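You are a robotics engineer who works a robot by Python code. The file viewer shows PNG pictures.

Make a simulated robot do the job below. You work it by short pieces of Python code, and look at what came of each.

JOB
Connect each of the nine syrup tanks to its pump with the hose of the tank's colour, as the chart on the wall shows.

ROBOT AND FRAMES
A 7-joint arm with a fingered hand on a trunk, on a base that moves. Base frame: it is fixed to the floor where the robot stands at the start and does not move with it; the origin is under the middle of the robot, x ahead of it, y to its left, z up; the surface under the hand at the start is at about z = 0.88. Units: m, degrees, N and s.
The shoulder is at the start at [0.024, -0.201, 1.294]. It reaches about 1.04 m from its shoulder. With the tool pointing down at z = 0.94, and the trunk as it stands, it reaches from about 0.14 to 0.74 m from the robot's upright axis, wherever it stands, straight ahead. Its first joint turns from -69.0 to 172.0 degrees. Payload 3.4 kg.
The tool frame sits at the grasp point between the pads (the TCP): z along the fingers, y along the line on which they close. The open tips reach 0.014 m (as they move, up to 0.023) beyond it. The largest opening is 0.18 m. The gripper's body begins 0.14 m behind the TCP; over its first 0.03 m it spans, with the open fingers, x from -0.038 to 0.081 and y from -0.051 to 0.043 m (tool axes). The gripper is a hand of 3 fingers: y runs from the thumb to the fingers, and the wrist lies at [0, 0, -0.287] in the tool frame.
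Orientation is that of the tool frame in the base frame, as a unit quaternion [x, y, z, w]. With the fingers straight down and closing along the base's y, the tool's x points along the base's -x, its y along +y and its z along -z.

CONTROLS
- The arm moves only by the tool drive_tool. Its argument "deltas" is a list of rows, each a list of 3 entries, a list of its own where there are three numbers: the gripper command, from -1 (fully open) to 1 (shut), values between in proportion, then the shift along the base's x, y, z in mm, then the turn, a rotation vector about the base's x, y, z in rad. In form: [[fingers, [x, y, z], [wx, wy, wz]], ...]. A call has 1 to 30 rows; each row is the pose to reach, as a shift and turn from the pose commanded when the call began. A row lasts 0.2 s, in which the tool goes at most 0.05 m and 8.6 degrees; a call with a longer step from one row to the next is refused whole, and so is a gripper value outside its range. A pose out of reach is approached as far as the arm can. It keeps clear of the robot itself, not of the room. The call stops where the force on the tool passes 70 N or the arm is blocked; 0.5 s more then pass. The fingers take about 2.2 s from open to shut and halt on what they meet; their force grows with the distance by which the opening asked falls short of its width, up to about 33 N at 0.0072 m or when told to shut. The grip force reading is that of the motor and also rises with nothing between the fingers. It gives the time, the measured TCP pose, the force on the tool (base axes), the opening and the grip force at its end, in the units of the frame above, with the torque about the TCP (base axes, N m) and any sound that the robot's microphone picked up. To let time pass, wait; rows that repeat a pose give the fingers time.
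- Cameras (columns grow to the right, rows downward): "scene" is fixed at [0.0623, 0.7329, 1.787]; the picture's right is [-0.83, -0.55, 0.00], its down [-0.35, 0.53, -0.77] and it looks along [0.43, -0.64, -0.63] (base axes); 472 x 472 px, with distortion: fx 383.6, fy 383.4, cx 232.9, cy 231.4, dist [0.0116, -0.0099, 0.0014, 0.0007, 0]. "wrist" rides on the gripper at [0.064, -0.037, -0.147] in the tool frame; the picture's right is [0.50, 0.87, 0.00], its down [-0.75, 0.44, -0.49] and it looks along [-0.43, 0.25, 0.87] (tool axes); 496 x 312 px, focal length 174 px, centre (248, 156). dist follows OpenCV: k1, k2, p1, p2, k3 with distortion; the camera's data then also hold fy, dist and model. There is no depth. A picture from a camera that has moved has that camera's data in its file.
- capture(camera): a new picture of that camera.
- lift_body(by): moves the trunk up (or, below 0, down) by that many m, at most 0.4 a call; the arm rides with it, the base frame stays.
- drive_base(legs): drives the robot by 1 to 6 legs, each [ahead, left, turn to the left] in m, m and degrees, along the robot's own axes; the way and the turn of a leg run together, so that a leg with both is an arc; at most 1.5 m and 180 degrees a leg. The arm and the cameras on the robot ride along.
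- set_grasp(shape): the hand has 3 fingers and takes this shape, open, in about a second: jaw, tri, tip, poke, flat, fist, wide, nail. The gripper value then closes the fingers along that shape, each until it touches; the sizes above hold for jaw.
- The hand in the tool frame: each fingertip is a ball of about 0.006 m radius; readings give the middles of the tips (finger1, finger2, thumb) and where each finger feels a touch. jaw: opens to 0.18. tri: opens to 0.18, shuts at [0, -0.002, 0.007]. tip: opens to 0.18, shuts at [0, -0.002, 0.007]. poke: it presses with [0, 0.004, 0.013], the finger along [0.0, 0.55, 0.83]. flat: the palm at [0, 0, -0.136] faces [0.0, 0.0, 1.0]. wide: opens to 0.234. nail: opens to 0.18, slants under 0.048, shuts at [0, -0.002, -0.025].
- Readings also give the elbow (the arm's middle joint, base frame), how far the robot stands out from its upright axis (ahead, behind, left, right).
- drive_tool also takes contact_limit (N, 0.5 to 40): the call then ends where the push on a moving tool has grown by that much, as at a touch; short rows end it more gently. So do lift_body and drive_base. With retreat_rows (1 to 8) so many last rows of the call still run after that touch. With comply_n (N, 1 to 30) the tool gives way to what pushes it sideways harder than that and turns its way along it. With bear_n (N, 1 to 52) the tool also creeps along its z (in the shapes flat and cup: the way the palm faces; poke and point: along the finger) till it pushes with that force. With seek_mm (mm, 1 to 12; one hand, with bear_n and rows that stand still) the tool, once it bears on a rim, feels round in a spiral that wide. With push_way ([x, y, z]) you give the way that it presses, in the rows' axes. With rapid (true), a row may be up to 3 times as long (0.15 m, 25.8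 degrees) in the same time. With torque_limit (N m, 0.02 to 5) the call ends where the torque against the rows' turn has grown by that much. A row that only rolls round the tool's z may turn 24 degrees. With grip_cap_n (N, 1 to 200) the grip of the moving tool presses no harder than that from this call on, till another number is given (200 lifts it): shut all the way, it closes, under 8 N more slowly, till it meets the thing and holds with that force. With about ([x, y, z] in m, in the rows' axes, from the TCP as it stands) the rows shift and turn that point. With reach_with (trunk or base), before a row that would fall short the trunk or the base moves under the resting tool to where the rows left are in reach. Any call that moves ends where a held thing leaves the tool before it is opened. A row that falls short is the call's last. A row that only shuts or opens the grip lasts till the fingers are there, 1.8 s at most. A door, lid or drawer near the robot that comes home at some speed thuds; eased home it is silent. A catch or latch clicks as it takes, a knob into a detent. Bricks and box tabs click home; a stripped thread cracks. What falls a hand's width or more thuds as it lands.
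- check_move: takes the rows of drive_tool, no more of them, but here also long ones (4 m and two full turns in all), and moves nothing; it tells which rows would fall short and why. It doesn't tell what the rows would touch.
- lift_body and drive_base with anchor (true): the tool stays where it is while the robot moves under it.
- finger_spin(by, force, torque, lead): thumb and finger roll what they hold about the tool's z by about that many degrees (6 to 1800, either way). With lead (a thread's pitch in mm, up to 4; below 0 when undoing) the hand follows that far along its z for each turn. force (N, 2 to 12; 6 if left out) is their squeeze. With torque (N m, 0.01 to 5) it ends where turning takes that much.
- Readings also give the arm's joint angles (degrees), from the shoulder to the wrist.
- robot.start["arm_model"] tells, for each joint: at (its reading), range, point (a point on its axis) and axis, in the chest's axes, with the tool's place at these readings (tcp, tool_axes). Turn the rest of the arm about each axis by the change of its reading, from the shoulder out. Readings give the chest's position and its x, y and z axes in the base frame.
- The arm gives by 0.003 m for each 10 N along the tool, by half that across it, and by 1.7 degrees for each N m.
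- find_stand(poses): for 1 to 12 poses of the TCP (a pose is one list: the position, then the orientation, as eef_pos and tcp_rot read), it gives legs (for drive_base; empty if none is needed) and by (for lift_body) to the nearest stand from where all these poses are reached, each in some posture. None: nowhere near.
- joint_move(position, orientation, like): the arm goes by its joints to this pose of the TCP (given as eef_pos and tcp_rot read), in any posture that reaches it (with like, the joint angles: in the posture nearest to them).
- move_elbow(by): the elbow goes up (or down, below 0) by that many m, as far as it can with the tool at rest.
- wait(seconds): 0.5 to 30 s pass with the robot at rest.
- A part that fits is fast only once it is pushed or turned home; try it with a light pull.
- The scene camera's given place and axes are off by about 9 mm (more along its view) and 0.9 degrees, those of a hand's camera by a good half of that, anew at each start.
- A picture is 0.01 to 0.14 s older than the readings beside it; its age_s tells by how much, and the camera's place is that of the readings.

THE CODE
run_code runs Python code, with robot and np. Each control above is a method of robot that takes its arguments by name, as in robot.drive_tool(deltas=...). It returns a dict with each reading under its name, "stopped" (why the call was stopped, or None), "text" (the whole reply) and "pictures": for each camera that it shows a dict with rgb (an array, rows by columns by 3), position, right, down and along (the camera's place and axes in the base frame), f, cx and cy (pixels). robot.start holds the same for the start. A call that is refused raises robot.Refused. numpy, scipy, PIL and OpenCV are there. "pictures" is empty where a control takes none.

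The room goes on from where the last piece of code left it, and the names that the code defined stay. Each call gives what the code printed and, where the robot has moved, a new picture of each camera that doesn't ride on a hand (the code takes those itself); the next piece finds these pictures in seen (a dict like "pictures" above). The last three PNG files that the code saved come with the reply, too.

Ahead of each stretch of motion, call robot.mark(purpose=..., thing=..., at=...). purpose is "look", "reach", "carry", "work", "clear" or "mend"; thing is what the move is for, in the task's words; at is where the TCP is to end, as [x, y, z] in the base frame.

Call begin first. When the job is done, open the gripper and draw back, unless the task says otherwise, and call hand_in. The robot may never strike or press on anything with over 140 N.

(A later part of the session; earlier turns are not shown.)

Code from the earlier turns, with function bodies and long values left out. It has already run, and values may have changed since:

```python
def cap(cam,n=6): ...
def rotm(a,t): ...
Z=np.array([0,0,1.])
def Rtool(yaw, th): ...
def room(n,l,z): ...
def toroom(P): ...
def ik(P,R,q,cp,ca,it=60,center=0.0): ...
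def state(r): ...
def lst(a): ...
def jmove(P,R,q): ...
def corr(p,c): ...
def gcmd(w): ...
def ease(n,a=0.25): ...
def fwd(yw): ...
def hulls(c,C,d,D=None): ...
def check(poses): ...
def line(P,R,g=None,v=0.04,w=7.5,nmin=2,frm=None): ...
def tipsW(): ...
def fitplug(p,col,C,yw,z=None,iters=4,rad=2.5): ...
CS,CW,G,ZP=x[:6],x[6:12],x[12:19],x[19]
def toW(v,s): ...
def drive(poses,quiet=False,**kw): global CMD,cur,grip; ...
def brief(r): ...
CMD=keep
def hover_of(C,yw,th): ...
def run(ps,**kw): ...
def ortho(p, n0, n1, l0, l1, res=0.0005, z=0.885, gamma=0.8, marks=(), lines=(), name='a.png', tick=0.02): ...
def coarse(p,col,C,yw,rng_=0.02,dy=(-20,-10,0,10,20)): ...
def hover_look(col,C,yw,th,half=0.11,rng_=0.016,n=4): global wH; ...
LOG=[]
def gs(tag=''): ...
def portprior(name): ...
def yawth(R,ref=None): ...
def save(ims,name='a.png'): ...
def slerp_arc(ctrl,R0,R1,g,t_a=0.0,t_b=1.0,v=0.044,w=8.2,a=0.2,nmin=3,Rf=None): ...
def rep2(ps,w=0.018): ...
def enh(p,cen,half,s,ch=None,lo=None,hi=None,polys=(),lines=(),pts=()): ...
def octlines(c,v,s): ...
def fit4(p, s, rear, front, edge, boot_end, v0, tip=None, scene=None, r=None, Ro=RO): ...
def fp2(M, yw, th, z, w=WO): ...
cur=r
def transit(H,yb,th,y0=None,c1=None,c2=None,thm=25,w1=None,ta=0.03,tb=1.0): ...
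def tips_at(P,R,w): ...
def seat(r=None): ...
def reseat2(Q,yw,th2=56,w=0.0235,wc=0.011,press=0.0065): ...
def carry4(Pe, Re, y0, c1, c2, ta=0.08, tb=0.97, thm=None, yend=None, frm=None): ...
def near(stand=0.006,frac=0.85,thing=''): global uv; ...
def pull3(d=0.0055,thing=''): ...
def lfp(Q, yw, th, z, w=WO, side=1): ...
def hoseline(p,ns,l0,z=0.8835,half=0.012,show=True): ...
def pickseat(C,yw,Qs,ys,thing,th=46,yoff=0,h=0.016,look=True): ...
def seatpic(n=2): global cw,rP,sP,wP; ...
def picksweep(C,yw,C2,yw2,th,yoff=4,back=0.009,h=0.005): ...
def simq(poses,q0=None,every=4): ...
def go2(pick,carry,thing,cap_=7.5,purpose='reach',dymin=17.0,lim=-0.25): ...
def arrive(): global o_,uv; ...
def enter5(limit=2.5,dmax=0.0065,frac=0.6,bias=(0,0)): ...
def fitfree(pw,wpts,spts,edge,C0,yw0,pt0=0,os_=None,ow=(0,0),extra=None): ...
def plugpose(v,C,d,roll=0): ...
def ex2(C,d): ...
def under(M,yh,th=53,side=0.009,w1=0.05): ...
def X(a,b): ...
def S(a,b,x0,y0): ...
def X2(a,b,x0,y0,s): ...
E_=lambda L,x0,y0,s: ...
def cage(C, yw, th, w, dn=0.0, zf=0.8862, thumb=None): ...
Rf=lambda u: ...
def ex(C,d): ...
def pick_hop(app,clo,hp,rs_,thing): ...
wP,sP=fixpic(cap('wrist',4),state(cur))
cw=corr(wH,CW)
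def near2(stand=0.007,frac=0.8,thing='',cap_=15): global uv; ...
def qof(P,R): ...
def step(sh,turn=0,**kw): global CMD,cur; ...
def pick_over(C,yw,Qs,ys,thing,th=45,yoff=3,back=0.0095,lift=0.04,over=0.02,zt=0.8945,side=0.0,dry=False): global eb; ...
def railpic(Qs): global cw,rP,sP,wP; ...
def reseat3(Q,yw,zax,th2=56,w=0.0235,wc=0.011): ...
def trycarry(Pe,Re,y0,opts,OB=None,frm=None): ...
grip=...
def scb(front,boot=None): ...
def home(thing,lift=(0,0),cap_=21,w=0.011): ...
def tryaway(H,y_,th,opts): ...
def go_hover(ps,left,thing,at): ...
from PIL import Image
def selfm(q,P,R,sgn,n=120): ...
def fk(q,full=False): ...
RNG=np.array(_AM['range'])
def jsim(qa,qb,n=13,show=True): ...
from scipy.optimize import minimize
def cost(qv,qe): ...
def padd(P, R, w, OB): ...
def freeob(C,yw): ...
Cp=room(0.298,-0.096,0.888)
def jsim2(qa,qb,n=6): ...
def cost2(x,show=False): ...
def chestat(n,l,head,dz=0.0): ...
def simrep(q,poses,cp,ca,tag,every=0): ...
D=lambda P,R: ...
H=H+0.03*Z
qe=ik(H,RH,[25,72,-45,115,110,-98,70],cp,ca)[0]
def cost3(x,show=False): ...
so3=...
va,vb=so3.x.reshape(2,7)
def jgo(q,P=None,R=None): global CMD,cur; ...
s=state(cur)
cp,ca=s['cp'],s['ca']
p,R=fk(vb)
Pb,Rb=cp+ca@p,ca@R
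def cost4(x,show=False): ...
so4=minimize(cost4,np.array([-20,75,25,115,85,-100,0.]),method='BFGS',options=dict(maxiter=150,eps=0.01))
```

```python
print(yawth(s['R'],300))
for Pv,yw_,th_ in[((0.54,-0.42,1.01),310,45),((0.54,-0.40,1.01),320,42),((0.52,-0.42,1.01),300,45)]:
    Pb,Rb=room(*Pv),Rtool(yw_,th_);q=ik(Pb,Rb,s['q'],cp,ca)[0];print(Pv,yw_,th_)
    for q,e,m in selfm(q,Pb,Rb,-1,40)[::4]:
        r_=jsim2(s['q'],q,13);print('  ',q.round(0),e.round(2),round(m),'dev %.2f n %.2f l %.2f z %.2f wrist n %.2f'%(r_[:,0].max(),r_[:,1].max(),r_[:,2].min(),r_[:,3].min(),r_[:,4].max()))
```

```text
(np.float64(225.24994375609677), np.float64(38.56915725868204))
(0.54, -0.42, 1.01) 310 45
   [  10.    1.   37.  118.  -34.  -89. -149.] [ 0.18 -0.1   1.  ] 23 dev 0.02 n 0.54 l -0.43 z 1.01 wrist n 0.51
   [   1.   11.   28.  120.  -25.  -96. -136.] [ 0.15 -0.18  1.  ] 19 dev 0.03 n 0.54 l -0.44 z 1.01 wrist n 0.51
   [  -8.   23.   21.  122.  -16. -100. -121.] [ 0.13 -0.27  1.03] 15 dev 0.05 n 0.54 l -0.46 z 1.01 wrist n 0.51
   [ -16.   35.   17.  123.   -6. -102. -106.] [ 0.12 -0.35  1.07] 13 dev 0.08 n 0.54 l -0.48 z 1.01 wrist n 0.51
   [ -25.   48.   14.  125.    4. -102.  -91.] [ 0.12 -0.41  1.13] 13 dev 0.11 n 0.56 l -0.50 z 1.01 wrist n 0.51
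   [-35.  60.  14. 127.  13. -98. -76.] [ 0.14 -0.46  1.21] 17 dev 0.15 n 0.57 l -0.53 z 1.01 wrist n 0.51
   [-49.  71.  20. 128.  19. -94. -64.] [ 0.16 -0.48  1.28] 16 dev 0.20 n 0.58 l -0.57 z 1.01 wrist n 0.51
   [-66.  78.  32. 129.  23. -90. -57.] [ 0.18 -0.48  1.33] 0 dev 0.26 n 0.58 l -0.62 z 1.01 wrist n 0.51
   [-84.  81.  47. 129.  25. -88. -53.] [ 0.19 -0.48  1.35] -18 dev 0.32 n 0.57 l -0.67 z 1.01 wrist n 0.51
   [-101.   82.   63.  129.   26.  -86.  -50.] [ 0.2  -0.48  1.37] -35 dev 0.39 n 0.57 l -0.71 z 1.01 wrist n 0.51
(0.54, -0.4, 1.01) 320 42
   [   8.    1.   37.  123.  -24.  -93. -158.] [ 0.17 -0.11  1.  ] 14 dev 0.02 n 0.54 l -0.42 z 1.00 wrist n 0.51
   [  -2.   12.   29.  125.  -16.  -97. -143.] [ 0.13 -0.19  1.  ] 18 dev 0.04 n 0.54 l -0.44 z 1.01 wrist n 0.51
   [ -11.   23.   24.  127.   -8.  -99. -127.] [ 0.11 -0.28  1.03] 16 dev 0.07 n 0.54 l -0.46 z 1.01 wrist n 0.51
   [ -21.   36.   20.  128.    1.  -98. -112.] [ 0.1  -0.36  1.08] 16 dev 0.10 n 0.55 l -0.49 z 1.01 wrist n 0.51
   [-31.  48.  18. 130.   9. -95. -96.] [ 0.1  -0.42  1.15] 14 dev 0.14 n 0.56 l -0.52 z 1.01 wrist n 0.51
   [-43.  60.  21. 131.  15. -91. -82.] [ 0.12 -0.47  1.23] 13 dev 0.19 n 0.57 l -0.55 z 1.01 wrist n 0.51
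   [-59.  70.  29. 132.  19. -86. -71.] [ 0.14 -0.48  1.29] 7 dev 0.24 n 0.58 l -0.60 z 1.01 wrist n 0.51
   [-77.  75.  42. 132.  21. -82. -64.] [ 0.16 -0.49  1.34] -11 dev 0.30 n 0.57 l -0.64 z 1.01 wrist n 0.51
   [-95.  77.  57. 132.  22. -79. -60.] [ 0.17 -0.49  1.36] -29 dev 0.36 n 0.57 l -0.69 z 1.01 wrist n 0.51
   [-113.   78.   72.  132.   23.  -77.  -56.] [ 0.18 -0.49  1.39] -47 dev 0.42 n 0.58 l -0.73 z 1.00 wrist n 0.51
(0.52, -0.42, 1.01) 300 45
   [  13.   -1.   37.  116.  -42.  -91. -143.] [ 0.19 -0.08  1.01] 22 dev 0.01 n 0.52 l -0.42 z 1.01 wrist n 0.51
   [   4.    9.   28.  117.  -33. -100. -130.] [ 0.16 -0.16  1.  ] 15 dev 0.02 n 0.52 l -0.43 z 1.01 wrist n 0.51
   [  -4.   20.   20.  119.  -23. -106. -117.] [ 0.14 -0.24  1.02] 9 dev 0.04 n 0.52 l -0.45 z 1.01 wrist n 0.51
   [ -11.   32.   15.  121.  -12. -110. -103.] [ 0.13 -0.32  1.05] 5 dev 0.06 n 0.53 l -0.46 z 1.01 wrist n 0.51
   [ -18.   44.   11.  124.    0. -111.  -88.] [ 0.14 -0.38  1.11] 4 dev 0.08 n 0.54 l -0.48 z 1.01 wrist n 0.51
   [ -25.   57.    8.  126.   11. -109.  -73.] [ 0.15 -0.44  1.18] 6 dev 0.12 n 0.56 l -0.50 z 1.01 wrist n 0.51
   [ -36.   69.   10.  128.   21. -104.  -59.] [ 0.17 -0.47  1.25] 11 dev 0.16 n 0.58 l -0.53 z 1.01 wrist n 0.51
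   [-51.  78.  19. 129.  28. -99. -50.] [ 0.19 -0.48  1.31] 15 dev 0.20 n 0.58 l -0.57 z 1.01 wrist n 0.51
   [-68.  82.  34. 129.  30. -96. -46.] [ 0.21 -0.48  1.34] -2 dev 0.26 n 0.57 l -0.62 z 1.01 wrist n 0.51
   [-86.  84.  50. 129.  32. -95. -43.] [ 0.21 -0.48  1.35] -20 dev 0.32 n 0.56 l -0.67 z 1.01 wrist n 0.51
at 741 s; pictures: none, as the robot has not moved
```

```python
def legrep(qa,qb):
    r_=jsim2(qa,qb,13);return 'dev %.2f n %.2f l %.2f z %.2f wn %.2f'%(r_[:,0].max(),r_[:,1].max(),r_[:,2].min(),r_[:,3].min(),r_[:,4].max())
for Pv,yw_,th_ in[((0.54,-0.42,1.03),310,45),((0.50,-0.40,1.05),290,35),((0.50,-0.36,1.05),280,22),((0.48,-0.34,1.02),270,15)]:
    Pb,Rb=room(*Pv),Rtool(yw_,th_);q=ik(Pb,Rb,s['q'],cp,ca)[0];print(Pv,yw_,th_)
    for q,e,m in selfm(q,Pb,Rb,-1,40)[16:36:4]:
        print('  ',q.round(0),round(m),legrep(s['q'],q),'|',legrep(q,qe))
```

```text
(0.54, -0.42, 1.03) 310 45
   [ -23.   48.   15.  127.    5. -104.  -93.] 11 dev 0.10 n 0.55 l -0.50 z 1.01 wn 0.51 | dev 0.14 n 0.56 l -0.42 z 0.91 wn 0.52
   [ -34.   60.   16.  129.   14. -101.  -79.] 14 dev 0.14 n 0.57 l -0.53 z 1.01 wn 0.51 | dev 0.11 n 0.54 l -0.42 z 0.91 wn 0.51
   [-48.  70.  23. 130.  20. -96. -67.] 14 dev 0.19 n 0.57 l -0.57 z 1.01 wn 0.51 | dev 0.09 n 0.54 l -0.42 z 0.90 wn 0.51
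   [-66.  76.  35. 130.  24. -92. -60.] 0 dev 0.25 n 0.57 l -0.62 z 1.01 wn 0.51 | dev 0.09 n 0.54 l -0.42 z 0.90 wn 0.51
   [-83.  79.  50. 131.  26. -90. -55.] -17 dev 0.32 n 0.57 l -0.67 z 1.01 wn 0.51 | dev 0.10 n 0.54 l -0.42 z 0.90 wn 0.51
(0.5, -0.4, 1.05) 290 35
   [  -4.   39.   16.  125.    4. -128.  -93.] -13 dev 0.05 n 0.52 l -0.44 z 1.01 wn 0.51 | dev 0.15 n 0.57 l -0.40 z 0.94 wn 0.54
   [ -11.   49.   14.  127.   19. -126.  -78.] -11 dev 0.07 n 0.54 l -0.46 z 1.01 wn 0.51 | dev 0.11 n 0.53 l -0.40 z 0.94 wn 0.53
   [ -20.   60.   16.  129.   31. -121.  -65.] -6 dev 0.11 n 0.55 l -0.49 z 1.01 wn 0.51 | dev 0.08 n 0.51 l -0.40 z 0.94 wn 0.52
   [ -33.   70.   21.  131.   41. -113.  -55.] 2 dev 0.15 n 0.56 l -0.53 z 1.01 wn 0.51 | dev 0.07 n 0.50 l -0.40 z 0.94 wn 0.51
   [ -50.   77.   33.  132.   46. -107.  -48.] 8 dev 0.20 n 0.55 l -0.58 z 1.01 wn 0.51 | dev 0.06 n 0.50 l -0.40 z 0.94 wn 0.51
(0.5, -0.36, 1.05) 280 22
   [  10.   31.   20.  120.    4. -138.  -93.] -23 dev 0.04 n 0.52 l -0.41 z 1.01 wn 0.51 | dev 0.17 n 0.59 l -0.36 z 0.96 wn 0.56
   [   4.   39.   17.  123.   20. -137.  -79.] -22 dev 0.06 n 0.54 l -0.42 z 1.01 wn 0.51 | dev 0.13 n 0.55 l -0.36 z 0.96 wn 0.55
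   [  -3.   48.   16.  125.   35. -133.  -65.] -18 dev 0.09 n 0.56 l -0.44 z 1.01 wn 0.51 | dev 0.10 n 0.52 l -0.36 z 0.96 wn 0.54
   [ -12.   59.   17.  127.   48. -124.  -54.] -9 dev 0.12 n 0.58 l -0.47 z 1.01 wn 0.51 | dev 0.07 n 0.50 l -0.36 z 0.96 wn 0.53
   [ -24.   70.   22.  128.   58. -114.  -46.] 1 dev 0.16 n 0.59 l -0.51 z 1.01 wn 0.51 | dev 0.05 n 0.50 l -0.36 z 0.96 wn 0.52
(0.48, -0.34, 1.02) 270 15
   [  11.   24.   25.  119.    2. -139.  -88.] -24 dev 0.03 n 0.50 l -0.40 z 1.01 wn 0.51 | dev 0.19 n 0.59 l -0.34 z 0.96 wn 0.56
   [   5.   31.   22.  122.   18. -139.  -74.] -24 dev 0.05 n 0.52 l -0.41 z 1.01 wn 0.51 | dev 0.15 n 0.56 l -0.34 z 0.96 wn 0.55
   [  -2.   40.   20.  124.   34. -135.  -60.] -20 dev 0.07 n 0.54 l -0.42 z 1.01 wn 0.51 | dev 0.12 n 0.52 l -0.34 z 0.96 wn 0.54
   [ -10.   50.   20.  126.   48. -128.  -48.] -13 dev 0.10 n 0.56 l -0.45 z 1.01 wn 0.51 | dev 0.08 n 0.49 l -0.34 z 0.96 wn 0.53
   [ -20.   62.   22.  128.   59. -117.  -39.] -2 dev 0.14 n 0.58 l -0.48 z 1.01 wn 0.51 | dev 0.06 n 0.48 l -0.34 z 0.96 wn 0.52
at 741 s; pictures: none, as the robot has not moved
```

```python
Pb,Rb=room(0.54,-0.42,1.03),Rtool(310,45)
try:
    jgo(np.array([-29,55,15,128,10,-102,-85.]),Pb,Rb)
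except robot.Refused as e: print('refused',e)
s=state(cur);cp,ca=s['cp'],s['ca']
H,RH=hover_of(Cp,174,45)
tr=transit(H,174,45,y0=310,c1=room(-0.04,0.06,0.0),c2=room(0.02,-0.05,0.06),thm=30)
rep2(tr,0.066);simrep(s['q'],tr,cp,ca,'to pink',3)
```

```text
t=744.3 room [ 0.5405 -0.4198  1.0315] err [0.5 0.2 1.5] F [-0.6 -0.4  1.2] w 0.0491 gf 0.0 q [ -28   55   14  129   10 -105  -84] elb [ 0.13 -0.44  1.17]  
None
rows 21 clear face/head/table/wall [0.129 0.117 0.034 0.202] | every row is in reach
to pink end [ 54.  76. -80. 119. 114. -83.  72.] elb [ 0.32 -0.42  1.31] minmarg 1 maxerr 0.000 minelbz 1.18 maxstep 20
[[ -29.   56.   15.  129.   11. -103.  -83.]
 [ -22.   68.    6.  129.   31. -113.  -58.]
 [   9.   83.  -27.  130.   62. -112.  -19.]
 [  35.   80.  -50.  130.   79. -114.   11.]
 [  51.   77.  -67.  129.   93. -108.   39.]
 [  57.   75.  -77.  126.  103.  -98.   61.]
 [  55.   75.  -80.  121.  112.  -86.   71.]]
at 744 s; pictures: scene
```

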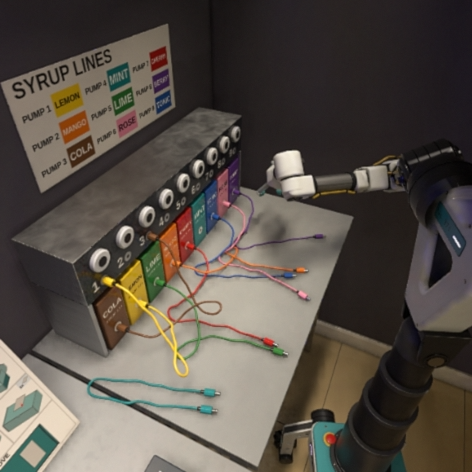

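```python
sc=cap('scene',6);cs=corr(sc,CS);wH=cap('wrist',3)
o2=ortho(sc,0.24,0.72,-0.58,0.42,res=0.0006,z=0.8835,name=None)
save([o2])
Image.fromarray(np.clip(wH['rgb'],0,255).astype('uint8')).resize((1488,936),Image.LANCZOS).save('w.png')
```

```text
at 744 s; pictures: a.png, w.png
```

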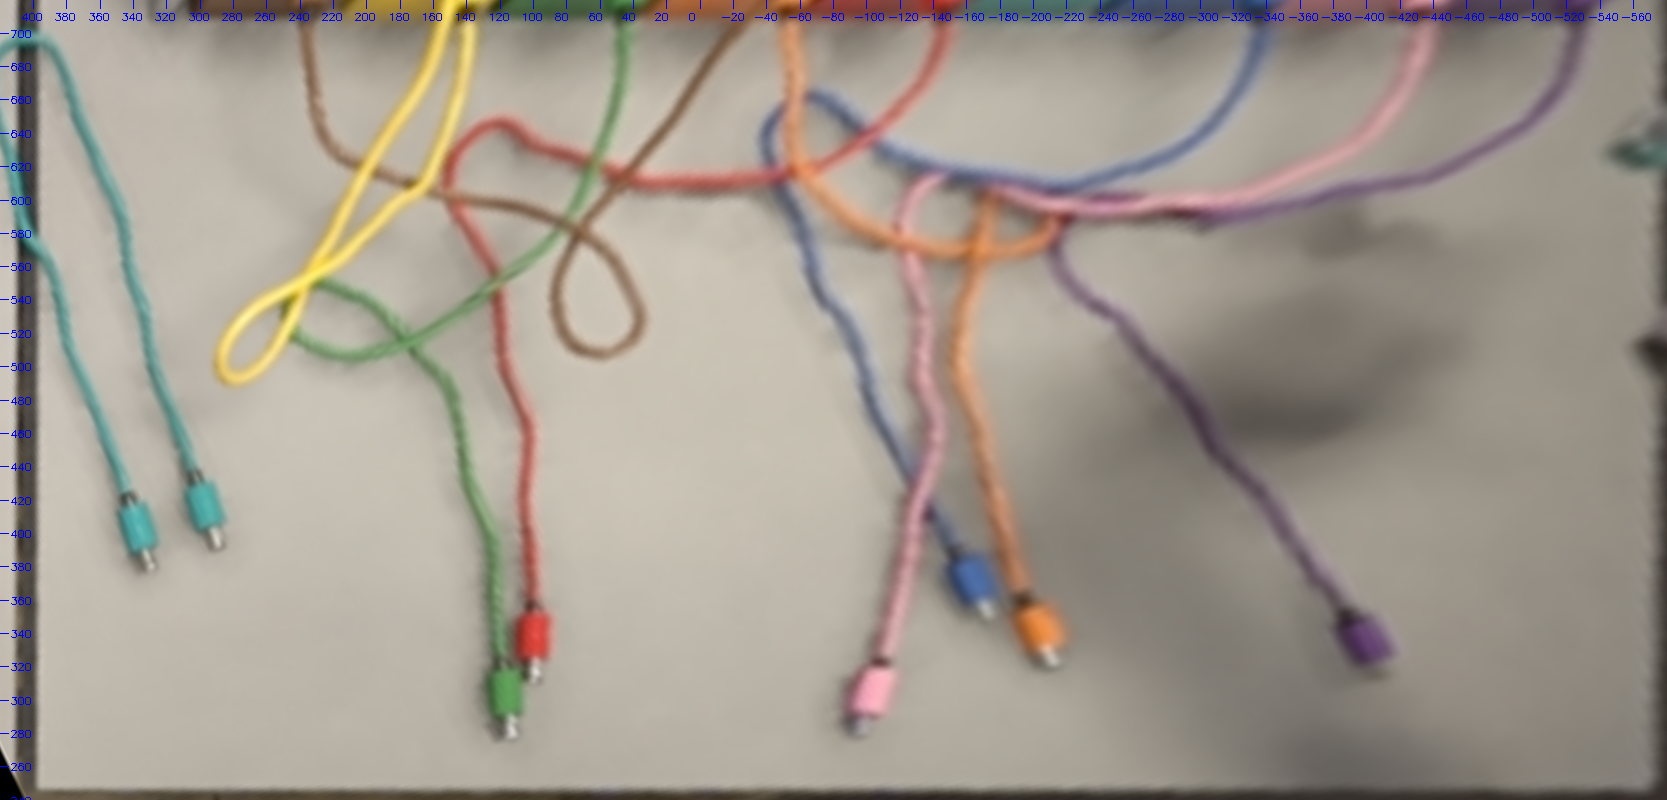

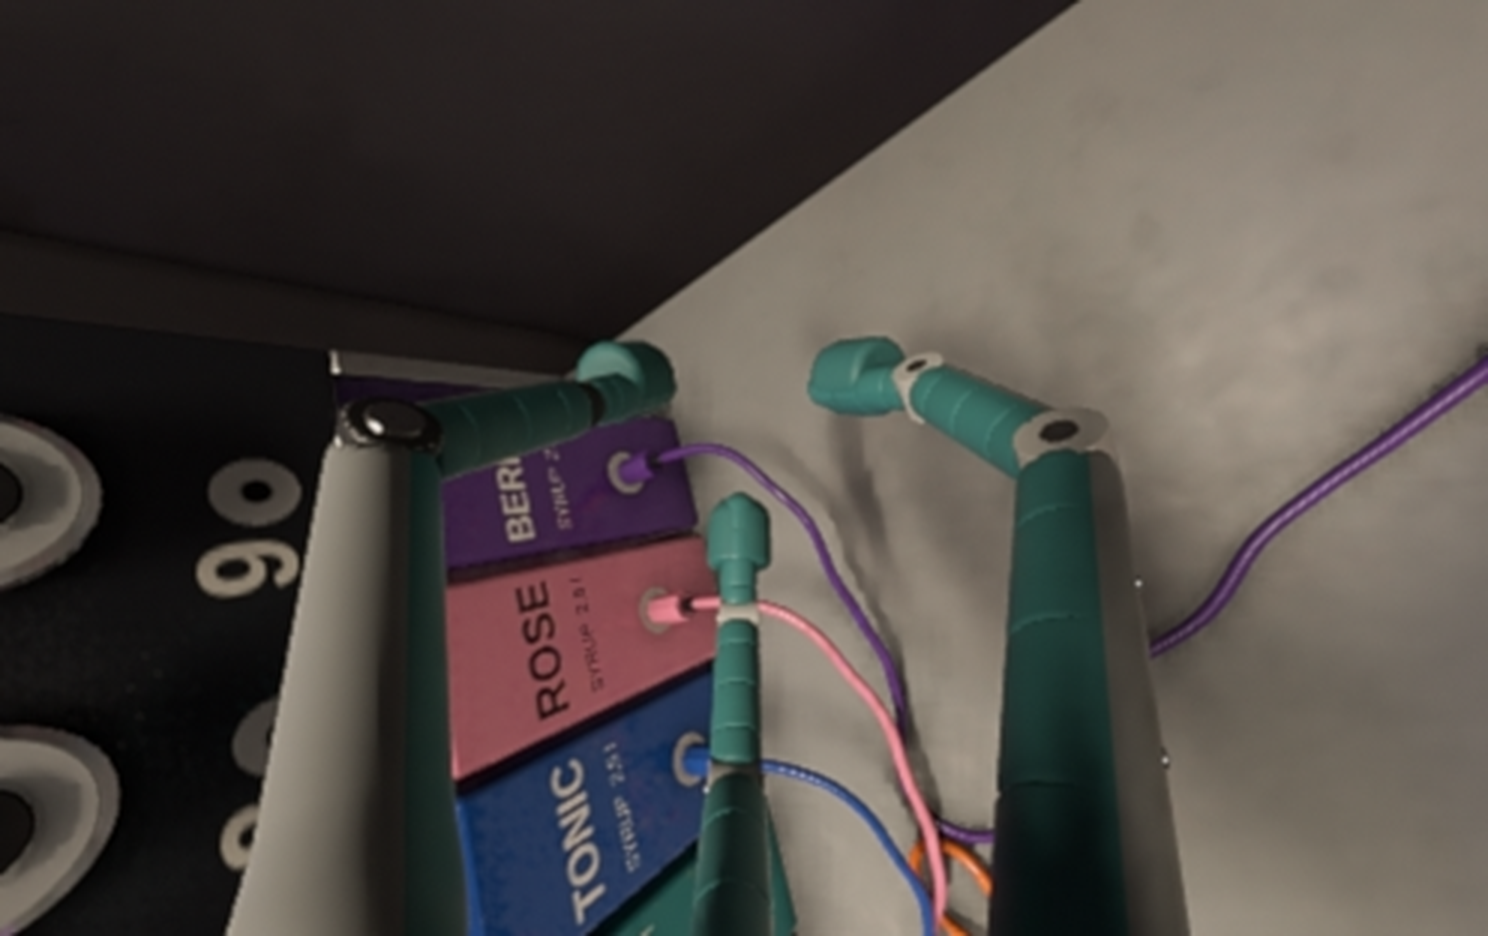

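```python
for i,(tag,r_) in enumerate(LOG):
    if tag=='closed':
        t=np.array(r_['fingertips'])*1e3;s_=state(r_);W=np.array(r_['fingertips'])@s_['R'].T+s_['P'];nx=LOG[i+1] if i+1<len(LOG) else (None,{})
        print(round(r_['time']),'th %.0f'%yawth(s_['R'])[1],'x',t[:2,0].round(1),'dy %.1f'%(t[:2,1].mean()-t[2,1]),'W',((W[:,2]-0.888)*1e3).round(1),'Fz %.1f'%r_['ft_force'][2],'seat',seat(r_),'->',nx[0],nx[1].get('grip_force'),round(nx[1].get('time',0)-r_['time'],1))
```

```text
147 th 46 x [ 13.2 -11.4] dy 20.0 W [-0.2 -1.3 14.5] Fz 3.4 seat [ 0.7 -0.5  9.2] -> lifted 14.3 2.3
162 th 57 x [ 12.1 -13.1] dy 17.6 W [-0.3 -0.7 14.9] Fz -0.1 seat [-0.3 -0.2  9.2] -> carried 6.5 7.0
186 th 55 x [ 13.2 -11.9] dy 14.6 W [ 2.8 -0.4 13.1] Fz 3.0 seat [ 1.9 -1.1  9.8] -> closed 6.6 3.8
190 th 55 x [ 13.4 -12.4] dy 15.8 W [ 0.1 -0.2 12.7] Fz 5.0 seat [0.5 0.6 8.3] -> carried 6.8 4.6
198 th 57 x [ 11.3 -12.2] dy 12.2 W [ 1.   1.7 11.9] Fz 5.6 seat [1.  1.  8.1] -> open 0.1 2.0
201 th 57 x [ 13.2 -11.8] dy 15.0 W [ 0.   0.7 12.8] Fz 3.0 seat [-0.1  1.2  9.8] -> closed 7.0 8.7
209 th 49 x [ 12.9 -11.6] dy 17.5 W [-0.5 -0.9 12.7] Fz 3.9 seat [-0.8 -1.4  8.5] -> carried 7.7 4.1
233 th 46 x [ 11.5 -12.8] dy 18.6 W [-0.4  0.1 13. ] Fz 4.1 seat [-1.1 -2.1  8.9] -> hopped 7.7 2.2
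241 th 49 x [ 12.2 -13.1] dy 17.5 W [-1.  -1.7 11.4] Fz 2.2 seat [-1.9 -1.4  7.2] -> carried 7.7 5.3
286 th 41 x [ 7.7 -8.9] dy 15.1 W [ 2.8  2.9 12.6] Fz 2.9 seat None -> closed 4.5 9.2
296 th 7 x [  9.8 -10. ] dy 20.8 W [6.1 6.8 8.3] Fz 0.2 seat [5.  4.6 5.8] -> hopped 7.2 2.1
311 th 48 x [ 12.8 -11.6] dy 18.9 W [-0.8 -0.9 13.7] Fz 3.5 seat [-1.  -1.2  8.1] -> half 0.0 1.9
320 th 30 x [ 7.9 -9.3] dy 22.5 W [0.8 8.8 3.3] Fz 2.1 seat [0.7 5.4 2.8] -> lifted 10.0 1.6
330 th 0 x [ 9.4 -9.4] dy 15.8 W [4.1 4.4 4.9] Fz 0.9 seat None -> closed 10.5 0.8
331 th 0 x [ 7.1 -5.9] dy 11.8 W [4.9 5.1 5.3] Fz 0.7 seat None -> pulled 9.6 5.8
354 th 47 x [ 11.5 -12.1] dy 19.9 W [-0.5 -1.5 13.2] Fz 4.6 seat [-1.2 -0.7  9.9] -> carried 7.2 4.6
394 th 46 x [ 13.1 -11.8] dy 18.0 W [ 0.7  0.7 13.2] Fz 5.6 seat [0.5 1.3 9.5] -> carried 0.1 4.4
408 th 77 x [ 13.5 -10.3] dy 18.6 W [69.1 52.  71.2] Fz 0.3 seat [66.4 55.2 69. ] -> carried 7.9 2.6
440 th 7 x [ 5.6 -4.1] dy 18.8 W [2.2 2.1 2.4] Fz 1.5 seat [2.1 2.1 2.1] -> set 5.1 2.1
449 th 47 x [ 12.4 -13. ] dy 18.6 W [-0.7  0.2 13.1] Fz 6.4 seat [-2.8 -1.   9.4] -> carried 8.0 6.4
500 th 46 x [ 12.5 -11.9] dy 17.6 W [-0.4 -0.1 12.2] Fz 6.3 seat [-0.1  0.3  8.5] -> hop 7.6 2.0
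534 th 46 x [ 11.8 -12.1] dy 19.2 W [-0.3 -1.5 12.9] Fz 4.5 seat [-0.3 -0.8  8.2] -> reseated 7.5 2.8
544 th 48 x [ 12.5 -12.9] dy 18.1 W [-1.3 -0.8 12.6] Fz 4.8 seat [-0.7 -0.2  8.5] -> carried 7.3 6.6
572 th 47 x [ 10.9 -10.8] dy 17.0 W [-0.8 -0.  12. ] Fz 3.9 seat [-0.3 -1.   8.9] -> carried 7.0 7.1
594 th 46 x [ 12.8 -13.2] dy 18.9 W [-0.7 -0.9 12. ] Fz 4.5 seat [-1.1 -1.5  7.3] -> carried 7.6 3.7
607 th 53 x [ 12.2 -12.2] dy 16.9 W [ 1.3  0.9 14.2] Fz 1.1 seat [ 1.3  2.1 10.3] -> reseated 7.5 2.0
626 th 45 x [ 12.3 -13.5] dy 19.9 W [-2.8 -1.5 12.3] Fz 6.3 seat [-2.8 -1.6  8. ] -> reseated 7.7 4.5
638 th 46 x [ 12.7 -12.7] dy 19.9 W [-0.3  0.2 14.3] Fz 6.7 seat [-0.6 -0.8  9.6] -> on hose 8.2 2.6
671 th 44 x [ 13.4 -11.9] dy 18.2 W [-0.7 -0.7 12.7] Fz 4.1 seat [-1.3 -1.2  7.9] -> on hose 7.9 2.0
736 th 45 x [ 13.3 -11.2] dy 19.1 W [ 0.5 -0.8 13.7] Fz 5.3 seat [-0.9  0.3  9. ] -> on hose 0.1 1.3
at 744 s; pictures: none, as the robot has not moved
```

```python
w=0.046;Cp=room(0.298,-0.096,0.888)
A0=fp2(Cp+0.001*fwd(177),175,43,0.8935,w)
Hh=A0[0]+0.035*Z-0.008*fwd(175)
P0=CMD['P'].copy();y,t0=yawth(CMD['R'],310)
Rf=lambda u:Rtool(y+(175-y)*u,(1-u)**2*t0+2*u*(1-u)*(2*27-(t0+43)/2)+u*u*43)
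tr=slerp_arc([P0,P0+room(-0.05,0.07,0.0),A0[0]+room(0.02,-0.03,0.10),A0[0]+0.05*Z,A0[0]],CMD['R'],Rf(1),gcmd(w),0.0,0.88,v=0.046,w=8.4,a=0.15,Rf=Rf)
F0=tips_at(A0[0],A0[1],w)[1];print(toroom(F0))
sw=[lfp(F0+room(0.016*t*t,0.068*t,0),175-20*t,43,0.8935,w,side=-1) for t in ease(6)]
rep2(tr+sw,w);q=simrep(state(cur)['q'],tr+sw,cp,ca,'sim')
robot.mark(purpose='reach',thing='free pink plug, swept aside so its leg can serve as a rest',at=lst(sw[-1][0]))
r=run(tr+sw,contact_limit=None) if False else run(tr+sw)
print(toroom(tipsW()).round(4))
a=hover_look('p',room(0.312,-0.038,0.888),155,45,half=0.13)
```

```text
[ 0.2909 -0.1206  0.8935]
rows 30 clear face/head/table/wall [0.134 0.143 0.006 0.208] | every row is in reach
sim end [ 45.  75. -75. 123. 109. -66.  89.] elb [ 0.31 -0.42  1.29] minmarg 2 maxerr 0.000 minelbz 1.18 maxstep 18
t=750.8 room [ 0.3155 -0.0276  0.9075] err [-0.7  0.4 -1.2] F [-0.3  0.2  0.1] w 0.0458 gf 0.2 q [ 18  70 -45 124 103 -75  92] elb [ 0.28 -0.42  1.24]  
[[ 0.3344 -0.01    0.8919]
 [ 0.3069 -0.0516  0.8922]
 [ 0.2925 -0.0132  0.9211]]
(array([0.3259, 0.0015, 0.8881]), np.float64(149.2899395642559), 29) [ 0.3224 -0.0481  0.8881]
at 751 s; pictures: scene, a.png
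```

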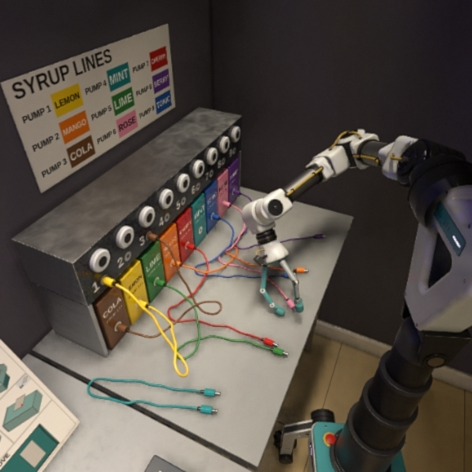

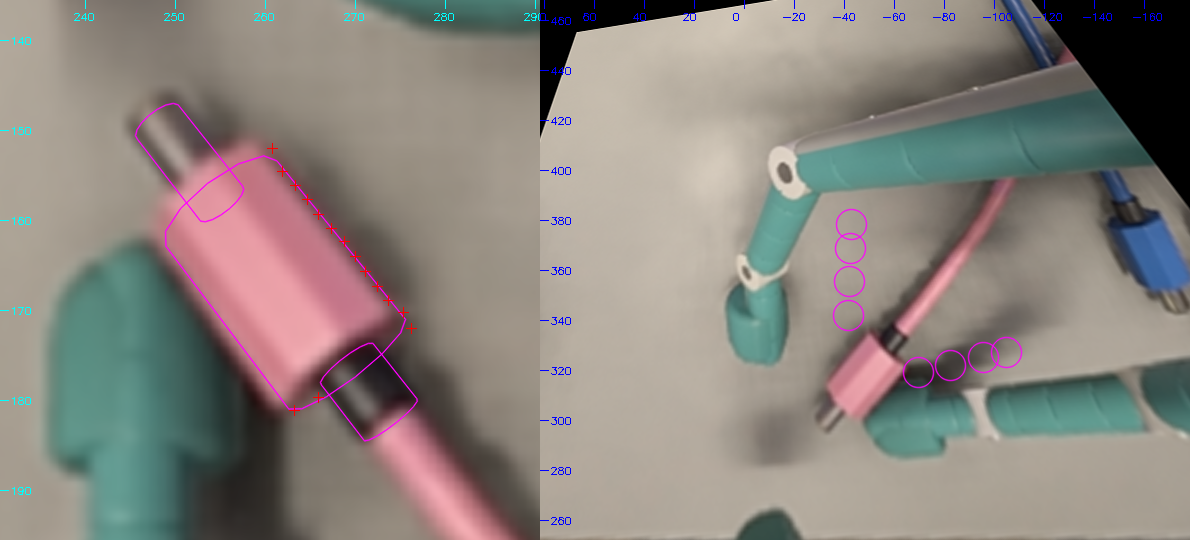

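```python
Co=room(0.342,-0.198,0.888);w=0.036
A1=lfp(room(0.3285,-0.184,0),212,43,0.8937,w,side=1);Hh=A1[0]+0.030*Z
P0=CMD['P'].copy()
tr=slerp_arc([P0,P0+0.035*Z+room(0,-0.004,0),Hh+0.015*Z+room(-0.005,0.04,0),Hh],CMD['R'],A1[1],lambda t:gcmd(0.046+0.012*t),0.1,1.0,v=0.04,w=8,a=0.2)
rep2(tr,0.05)
robot.mark(purpose='reach',thing='free orange plug',at=lst(Hh))
r=run(tr)
a=hover_look('o',Co,209,45,half=0.16);ao=a
b=fitplug(wH,'b',*coarse(wH,'b',room(0.368,-0.158,0.888),215,0.008));print(toroom(b[0]),b[1:3])
pk_=fitplug(wH,'p',*coarse(wH,'p',room(0.318,-0.05,0.888),152,0.016));print(toroom(pk_[0]),pk_[1:3])
```

```text
rows 10 clear face/head/table/wall [0.127 0.109 0.009 0.411] | every row is in reach
t=753.4 room [ 0.3332 -0.2051  0.9366] err [ 0.1  0.1 -0.6] F [-0.2  0.   0.5] w 0.0566 gf 0.0 q [  31   70  -54  121   95 -111   49] elb [ 0.31 -0.41  1.25]  
(array([ 0.3688, -0.1441,  0.8881]), np.float64(210.9057810797126), 52) [ 0.3426 -0.1985  0.8881]
[ 0.371  -0.1589  0.8881] (np.float64(215.67936572797169), 47)
[ 0.2998 -0.0661  0.8881] (np.float64(146.77788140786635), 23)
at 753 s; pictures: scene, a.png
```

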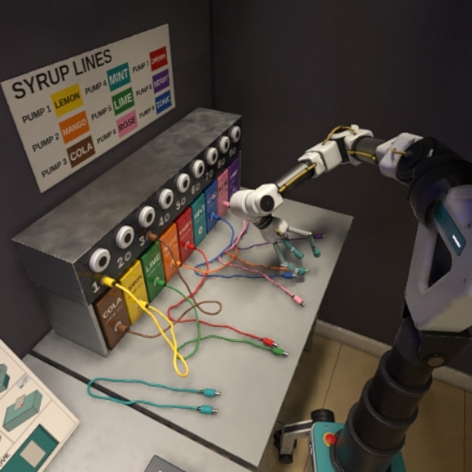

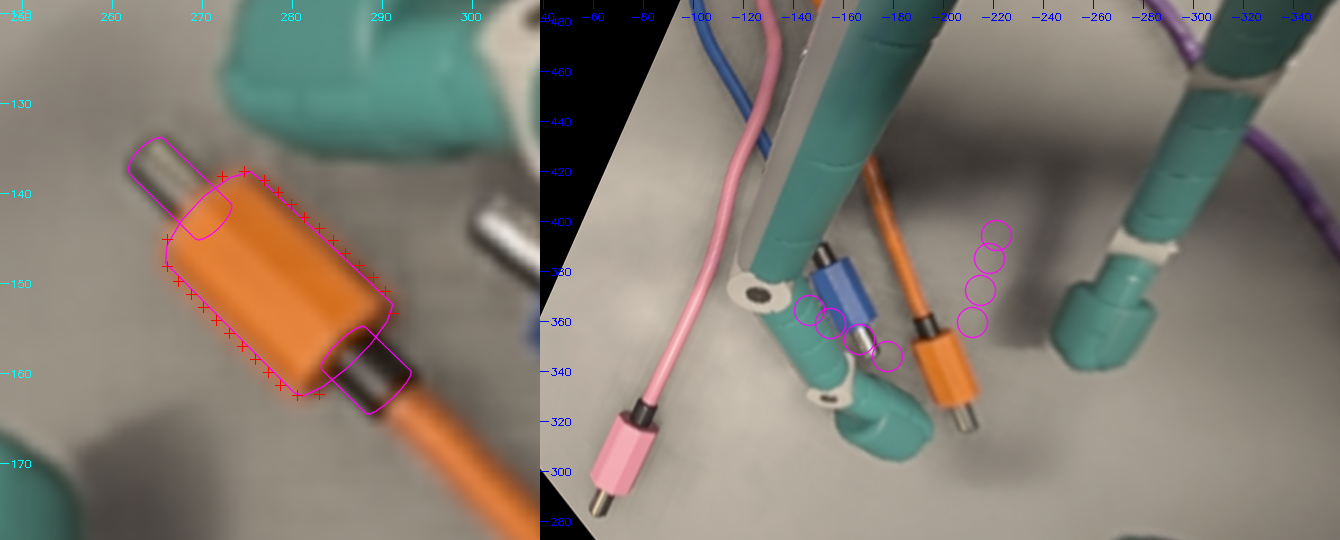

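```python
OB=freeob(b[0],b[1]);eb=0.6*(state(cur)['P']-CMD['P']);eb[2]=0
A1=lfp(room(0.3295,-0.1825,0)-eb,213,43,0.8937,w,side=1);H0=CMD['P'].copy();B=A1[0]
dn=[(H0+(B-H0)*t,A1[1],gcmd(ww)) for t,ww in((0.15,0.045),(0.5,0.038),(0.85,w),(1.0,w))]
path=[(0.3325,-0.189),(0.338,-0.201),(0.346,-0.213),(0.355,-0.224),(0.362,-0.2315),(0.3635,-0.233)]
sw=[lfp(room(n_,l_,0)-eb,y_,43,0.8937,w,side=1) for (n_,l_),y_ in zip(path,(216,221,226,231,235,236))]
print([float(round(padd(P,R,w,OB)*1e3,1)) for P,R,g in dn+sw]);t=check(dn+sw).split('\nfingertips')[0];print(t)
if 'every' in t:
    robot.mark(purpose='reach',thing='free orange plug, swept clear of the blue plug',at=lst(sw[-1][0]))
    r=drive(dn+sw);print(r.get('touch'),toroom(tipsW()).round(4))
    a=hover_look('o',room(0.377,-0.2405,0.888),240,45,half=0.16);ao=a
```

```text
[28.1, 18.7, 9.9, 6.7, 5.8, 7.8, 11.4, 18.0, 24.2, 25.5]
every row is in reach
t=756.0 room [ 0.3755 -0.2491  0.9067] err [-0.7  1.4 -0.5] F [-0.9 -0.3  0.6] w 0.0368 gf 0.0 q [  43   68  -74  119   80 -112   28] elb [ 0.33 -0.39  1.26]  
None [[ 0.3624 -0.2324  0.8931]
 [ 0.3935 -0.2601  0.8934]
 [ 0.3605 -0.2656  0.9181]]
(array([ 0.4057, -0.1841,  0.8881]), np.float64(238.00268730290267), 42) [ 0.373  -0.2437  0.8881]
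at 756 s; pictures: scene, a.png
```

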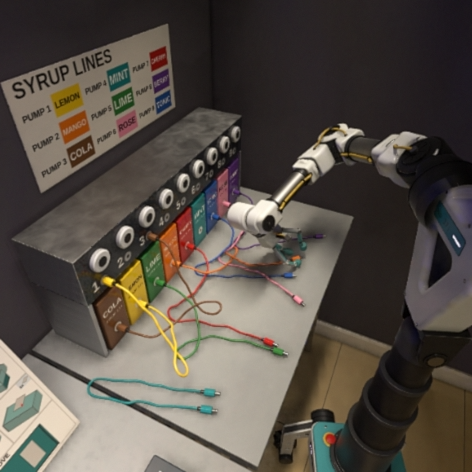

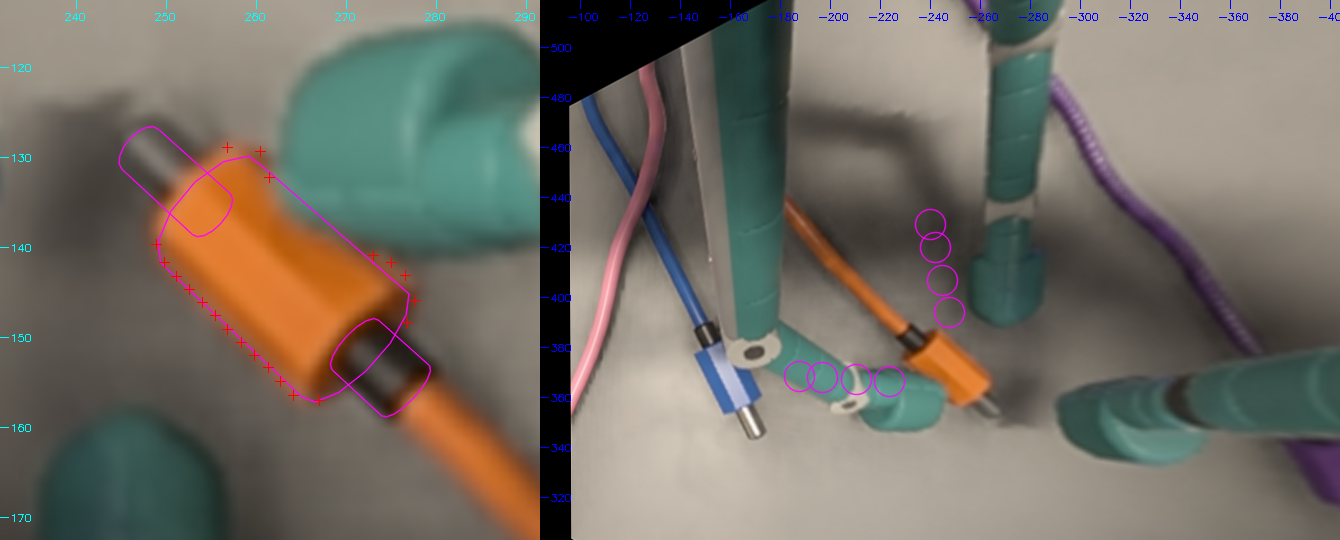

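```python
Qs=room(0.360,-0.0975,0);ys=166
pick_over(ao[0]+0.0007*fwd(238),237,Qs,ys,'free orange plug',th=44,yoff=-0.5,lift=0.055,over=0.0,zt=0.897)
print(cur['joint angles'],toroom(np.array(cur['elbow'])).round(2))
```

```text
18 0.066 every row is in reach
t=758.8 room [ 0.3783 -0.2366  0.8944] err [-0.1  2.4  2.3] F [ 0.2 -0.3  7.4] w 0.0228 gf 7.9 q [  49   66  -83  116   81 -110   28] elb [ 0.34 -0.38  1.25]  
      touch [[0.0088, 0.0045, 0.0073], [-0.0071, 0.0035, 0.0058], [0.0, -0.0134, 0.0102]] tips [[0.0131, 0.004, 0.0056], [-0.0133, 0.0041, 0.0059], [-0.0003, -0.0163, 0.0058]]
   closed F y 4.1 halfx 13.2  T y -16.3  dy 20.3 dz 0.0 gf 7.9 touch [True, True, True]  W [0.8876 0.8873 0.9016]
contact z [-2.  -0.2  8.4]
t=763.0 room [ 0.3624 -0.0988  0.9074] err [ 1.  -0.   0.6] F [ 0.1  0.1 -1. ] w 0.0198 gf 7.6 q [ 48  70 -76 103 120 -85  67] elb [ 0.33 -0.4   1.27]  
      touch [[0.009, 0.0057, 0.0056], [-0.0071, 0.0057, 0.0063], [-0.0005, -0.0082, 0.0081]] tips [[0.0135, 0.0062, 0.0058], [-0.011, 0.0061, 0.0059], [0.0001, -0.0116, 0.0062]]
   on hose F y 6.2 halfx 12.2  T y -11.6  dy 17.8 dz 0.4 gf 7.6 touch [True, True, True]  W [0.899  0.8989 0.9125]
[11.5 11.  20.7]
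finger mid [ 0.3623 -0.0974  0.8989]
[48.3, 70.3, -75.6, 103.3, 119.8, -84.9, 67.0] [ 0.33 -0.4   1.27]
at 764 s; pictures: scene, a.png
```

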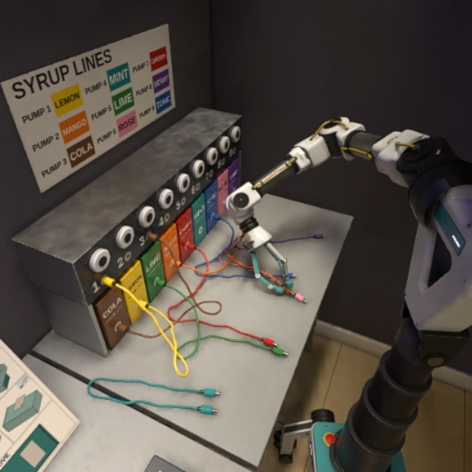

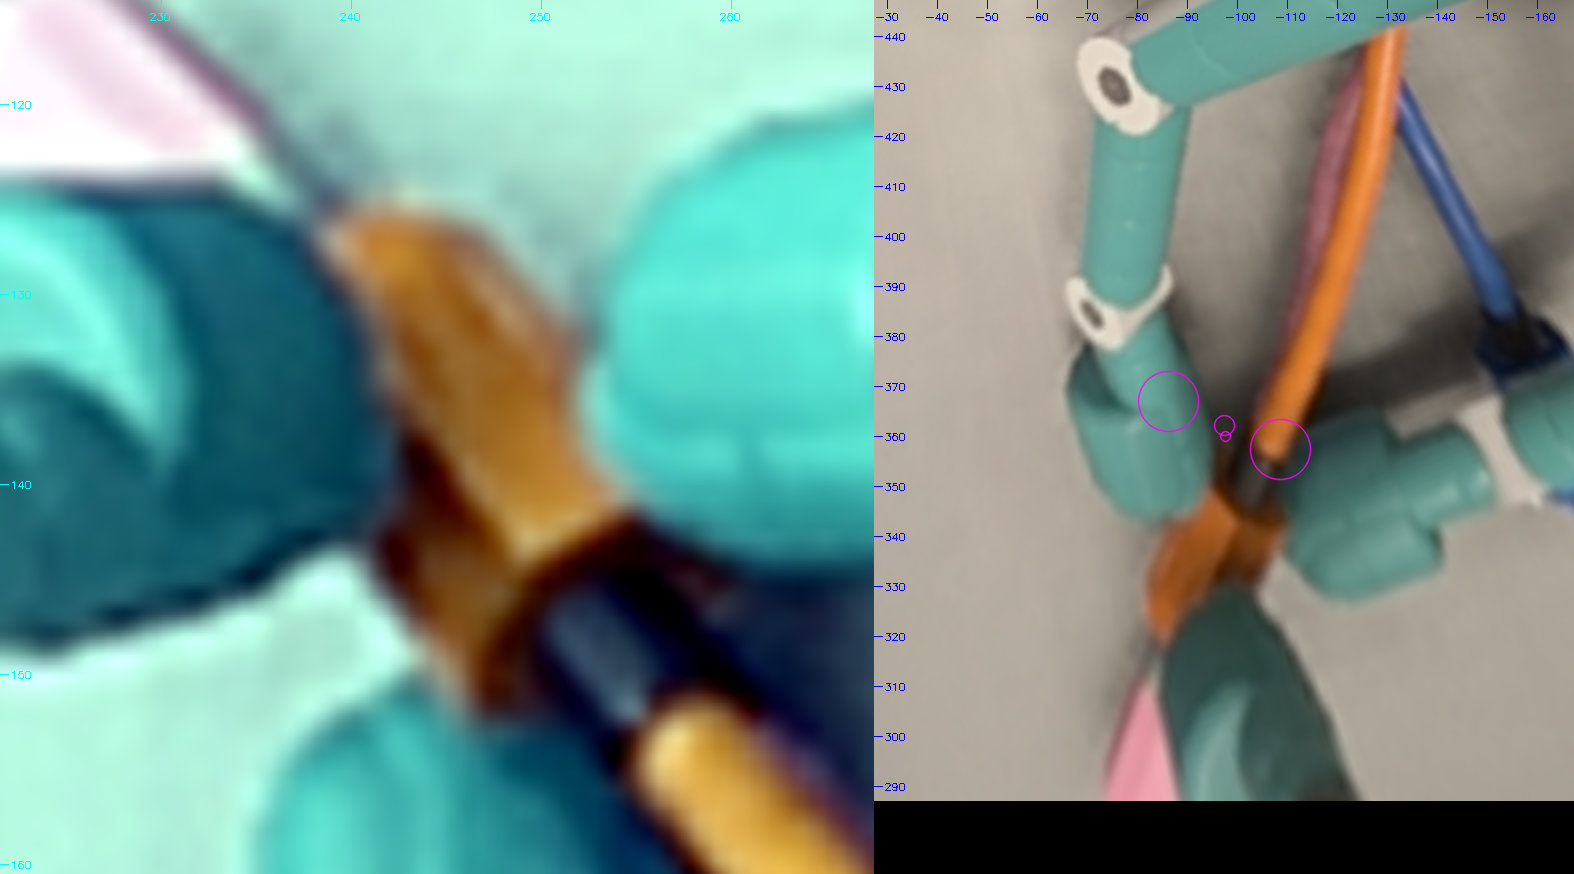

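```python
sc=cap('scene',2);cs=corr(sc,CS)
T=tipsW();mk=[(T[:2].mean(0),0.001)]
o1=ortho(wP,0.25,0.44,-0.18,-0.04,res=0.00025,z=0.888,marks=mk,name=None,tick=0.01)
o2=ortho(sc,0.25,0.44,-0.18,-0.04,res=0.00025,z=0.888,marks=mk,name=None,tick=0.01)
save([o1,o2]);print(toroom(cw['position']) if isinstance(cw,dict) and 'position' in cw else None)
```

```text
[ 0.4741 -0.074   1.0308]
at 764 s; pictures: a.png
```

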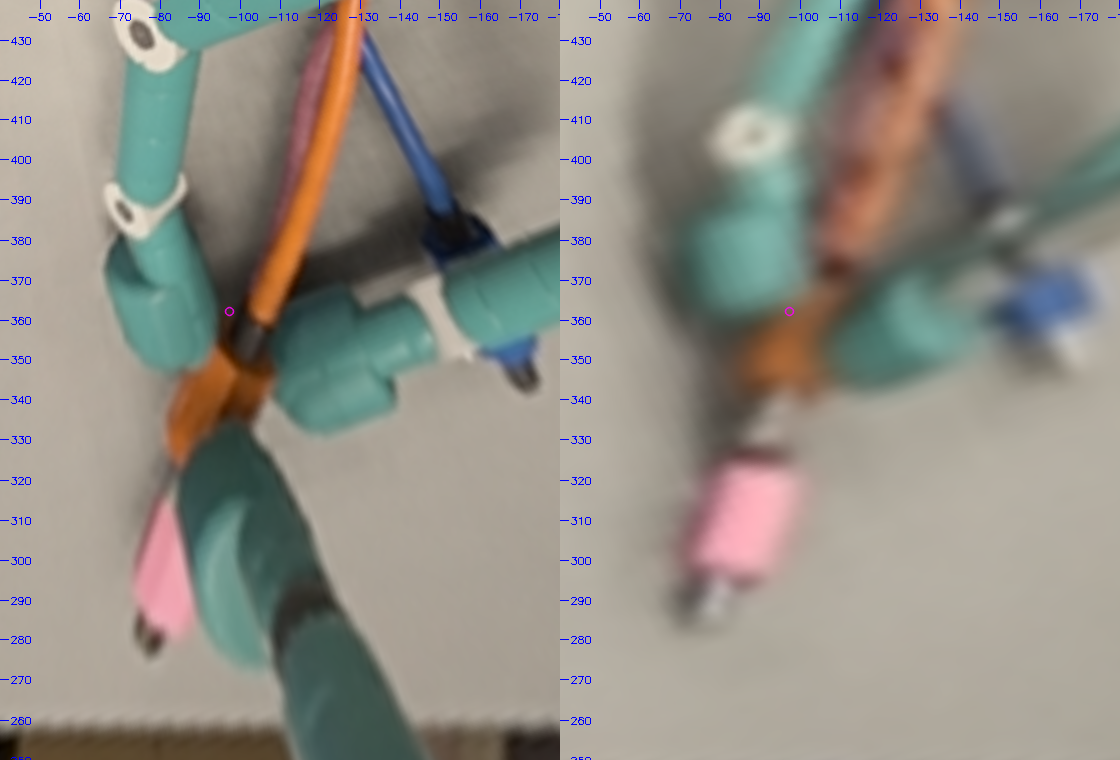

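```python
port=portprior(2)
v=fit4(wP,sP,{1:X(470,645),2:X(525,560),3:X(630,515)},{2:X(325,220),3:X(400,205),4:X(480,228)},[X(540,290),X(580,345),X(375,550),X(420,635)],X(690,755),np.array([0,-0.003,0.012,51,0,0.]))
C_,d_=toW(v,sP);print(toroom(C_).round(4),toroom(d_).round(3))
q=dict(wP);q['rgb']=255*(wP['rgb']/255)**0.6
save([enh(q,(245,138),23,19,lines=octlines(cw,v,sP),polys=hulls(cw,C_,d_)[1:])])
```

```text
v [  0.0004  -0.001    0.0154  50.0795   4.8054 -83.3187] sd [0.5 0.3 1.3 1.3 1.  2.2] 
res [-1.   0.5  1.2 -0.1  1.8 -1.1 -2.2  3.   1.8 -1.4  1.4 -1.4 -0.6 -0.9 -2.6 -1.2 -1.3 -1.9  0.6  1.   0.2 -0.3]
along [-10.9 -12.8  -0.3] above [ 0.6  0.6 14. ] side [ 12.9 -11.6  -1.5] tip px [235.2 122.9] dir [-0.887  0.461  0.014] tip rel [-378.6 -256.8 -222.9]
[ 0.3506 -0.0931  0.898 ] [-0.887  0.461  0.014]
at 764 s; pictures: a.png
```

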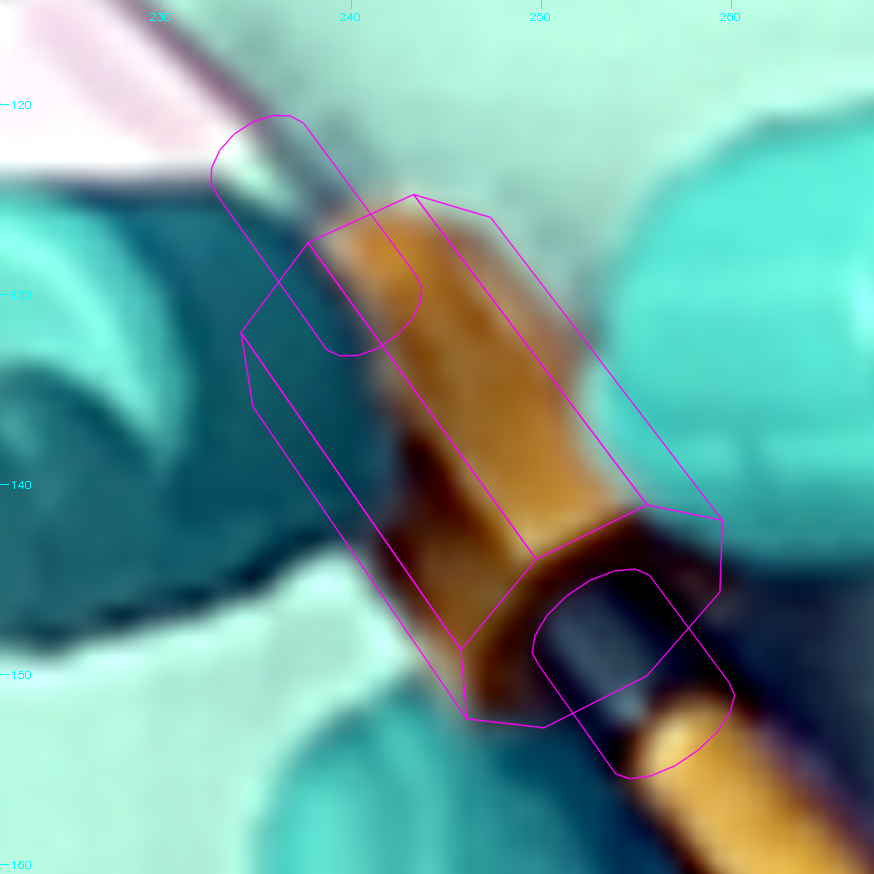

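```python
def place_on(Ct,yt,dz_up=0.003,zax=0.8975,n=3):
    C_,d_=toW(v,sP);y0=np.degrees(np.arctan2(d_[1],d_[0]));dy=(yt-y0+180)%360-180;e=state(cur)['P']-CMD['P'];out=[]
    for t,dz in[(0.25,dz_up*0.8),(0.7,dz_up),(1,dz_up*0.6),(1,zax-C_[2])]:
        Rz=rotm(Z,np.radians(dy*t));Cc=C_+t*np.r_[(Ct-C_)[:2],0]+dz*Z
        out.append((Cc+Rz@(sP['P']-C_)-e,Rz@CMD['R'],grip))
    return out
Ct=room(0.339,-0.0958,0);e_=state(cur)['P']-CMD['P'];e_[2]=0
ps=place_on(Ct,170)+reseat3(Ct-0.008*fwd(170)-e_,170,0.898,th2=53,w=0.0235,wc=0.009)
print([float(round(padd(P,R@rotm(Z,np.radians(120)),0.0235,OB)*1e3,1)) for P,R,g in ps])
robot.mark(purpose='carry',thing='orange plug, rested on the pink hose to deepen the grip',at=lst(ps[-1][0]))
r=drive(ps,grip_cap_n=7.5);gs('reseated');railpic(Ct)
```

```text
[7.6, 9.0, 8.7, 7.0, 8.0, 6.5, 6.1, 6.1, 6.1, 6.1]
t=766.5 room [ 0.3464 -0.0986  0.9007] err [ 0.7 -0.2  0.4] F [-0.4 -0.1  0. ] w 0.0139 gf 7.2 q [ 47  68 -76 103 120 -87  65] elb [ 0.34 -0.39  1.26]  
      touch [[0.0081, 0.0062, 0.0072], [-0.0076, 0.005, 0.0074], [0.0, -0.0047, 0.0085]] tips [[0.0131, 0.0059, 0.0072], [-0.0105, 0.0029, 0.0055], [0.0003, -0.0092, 0.0057]]
   reseated F y 4.4 halfx 11.8  T y -9.2  dy 13.6 dz -0.6 gf 7.2 touch [True, True, True]  W [0.8916 0.8951 0.9047]
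finger mid [ 0.3445 -0.0965  0.8934]
at 767 s; pictures: scene, a.png
```

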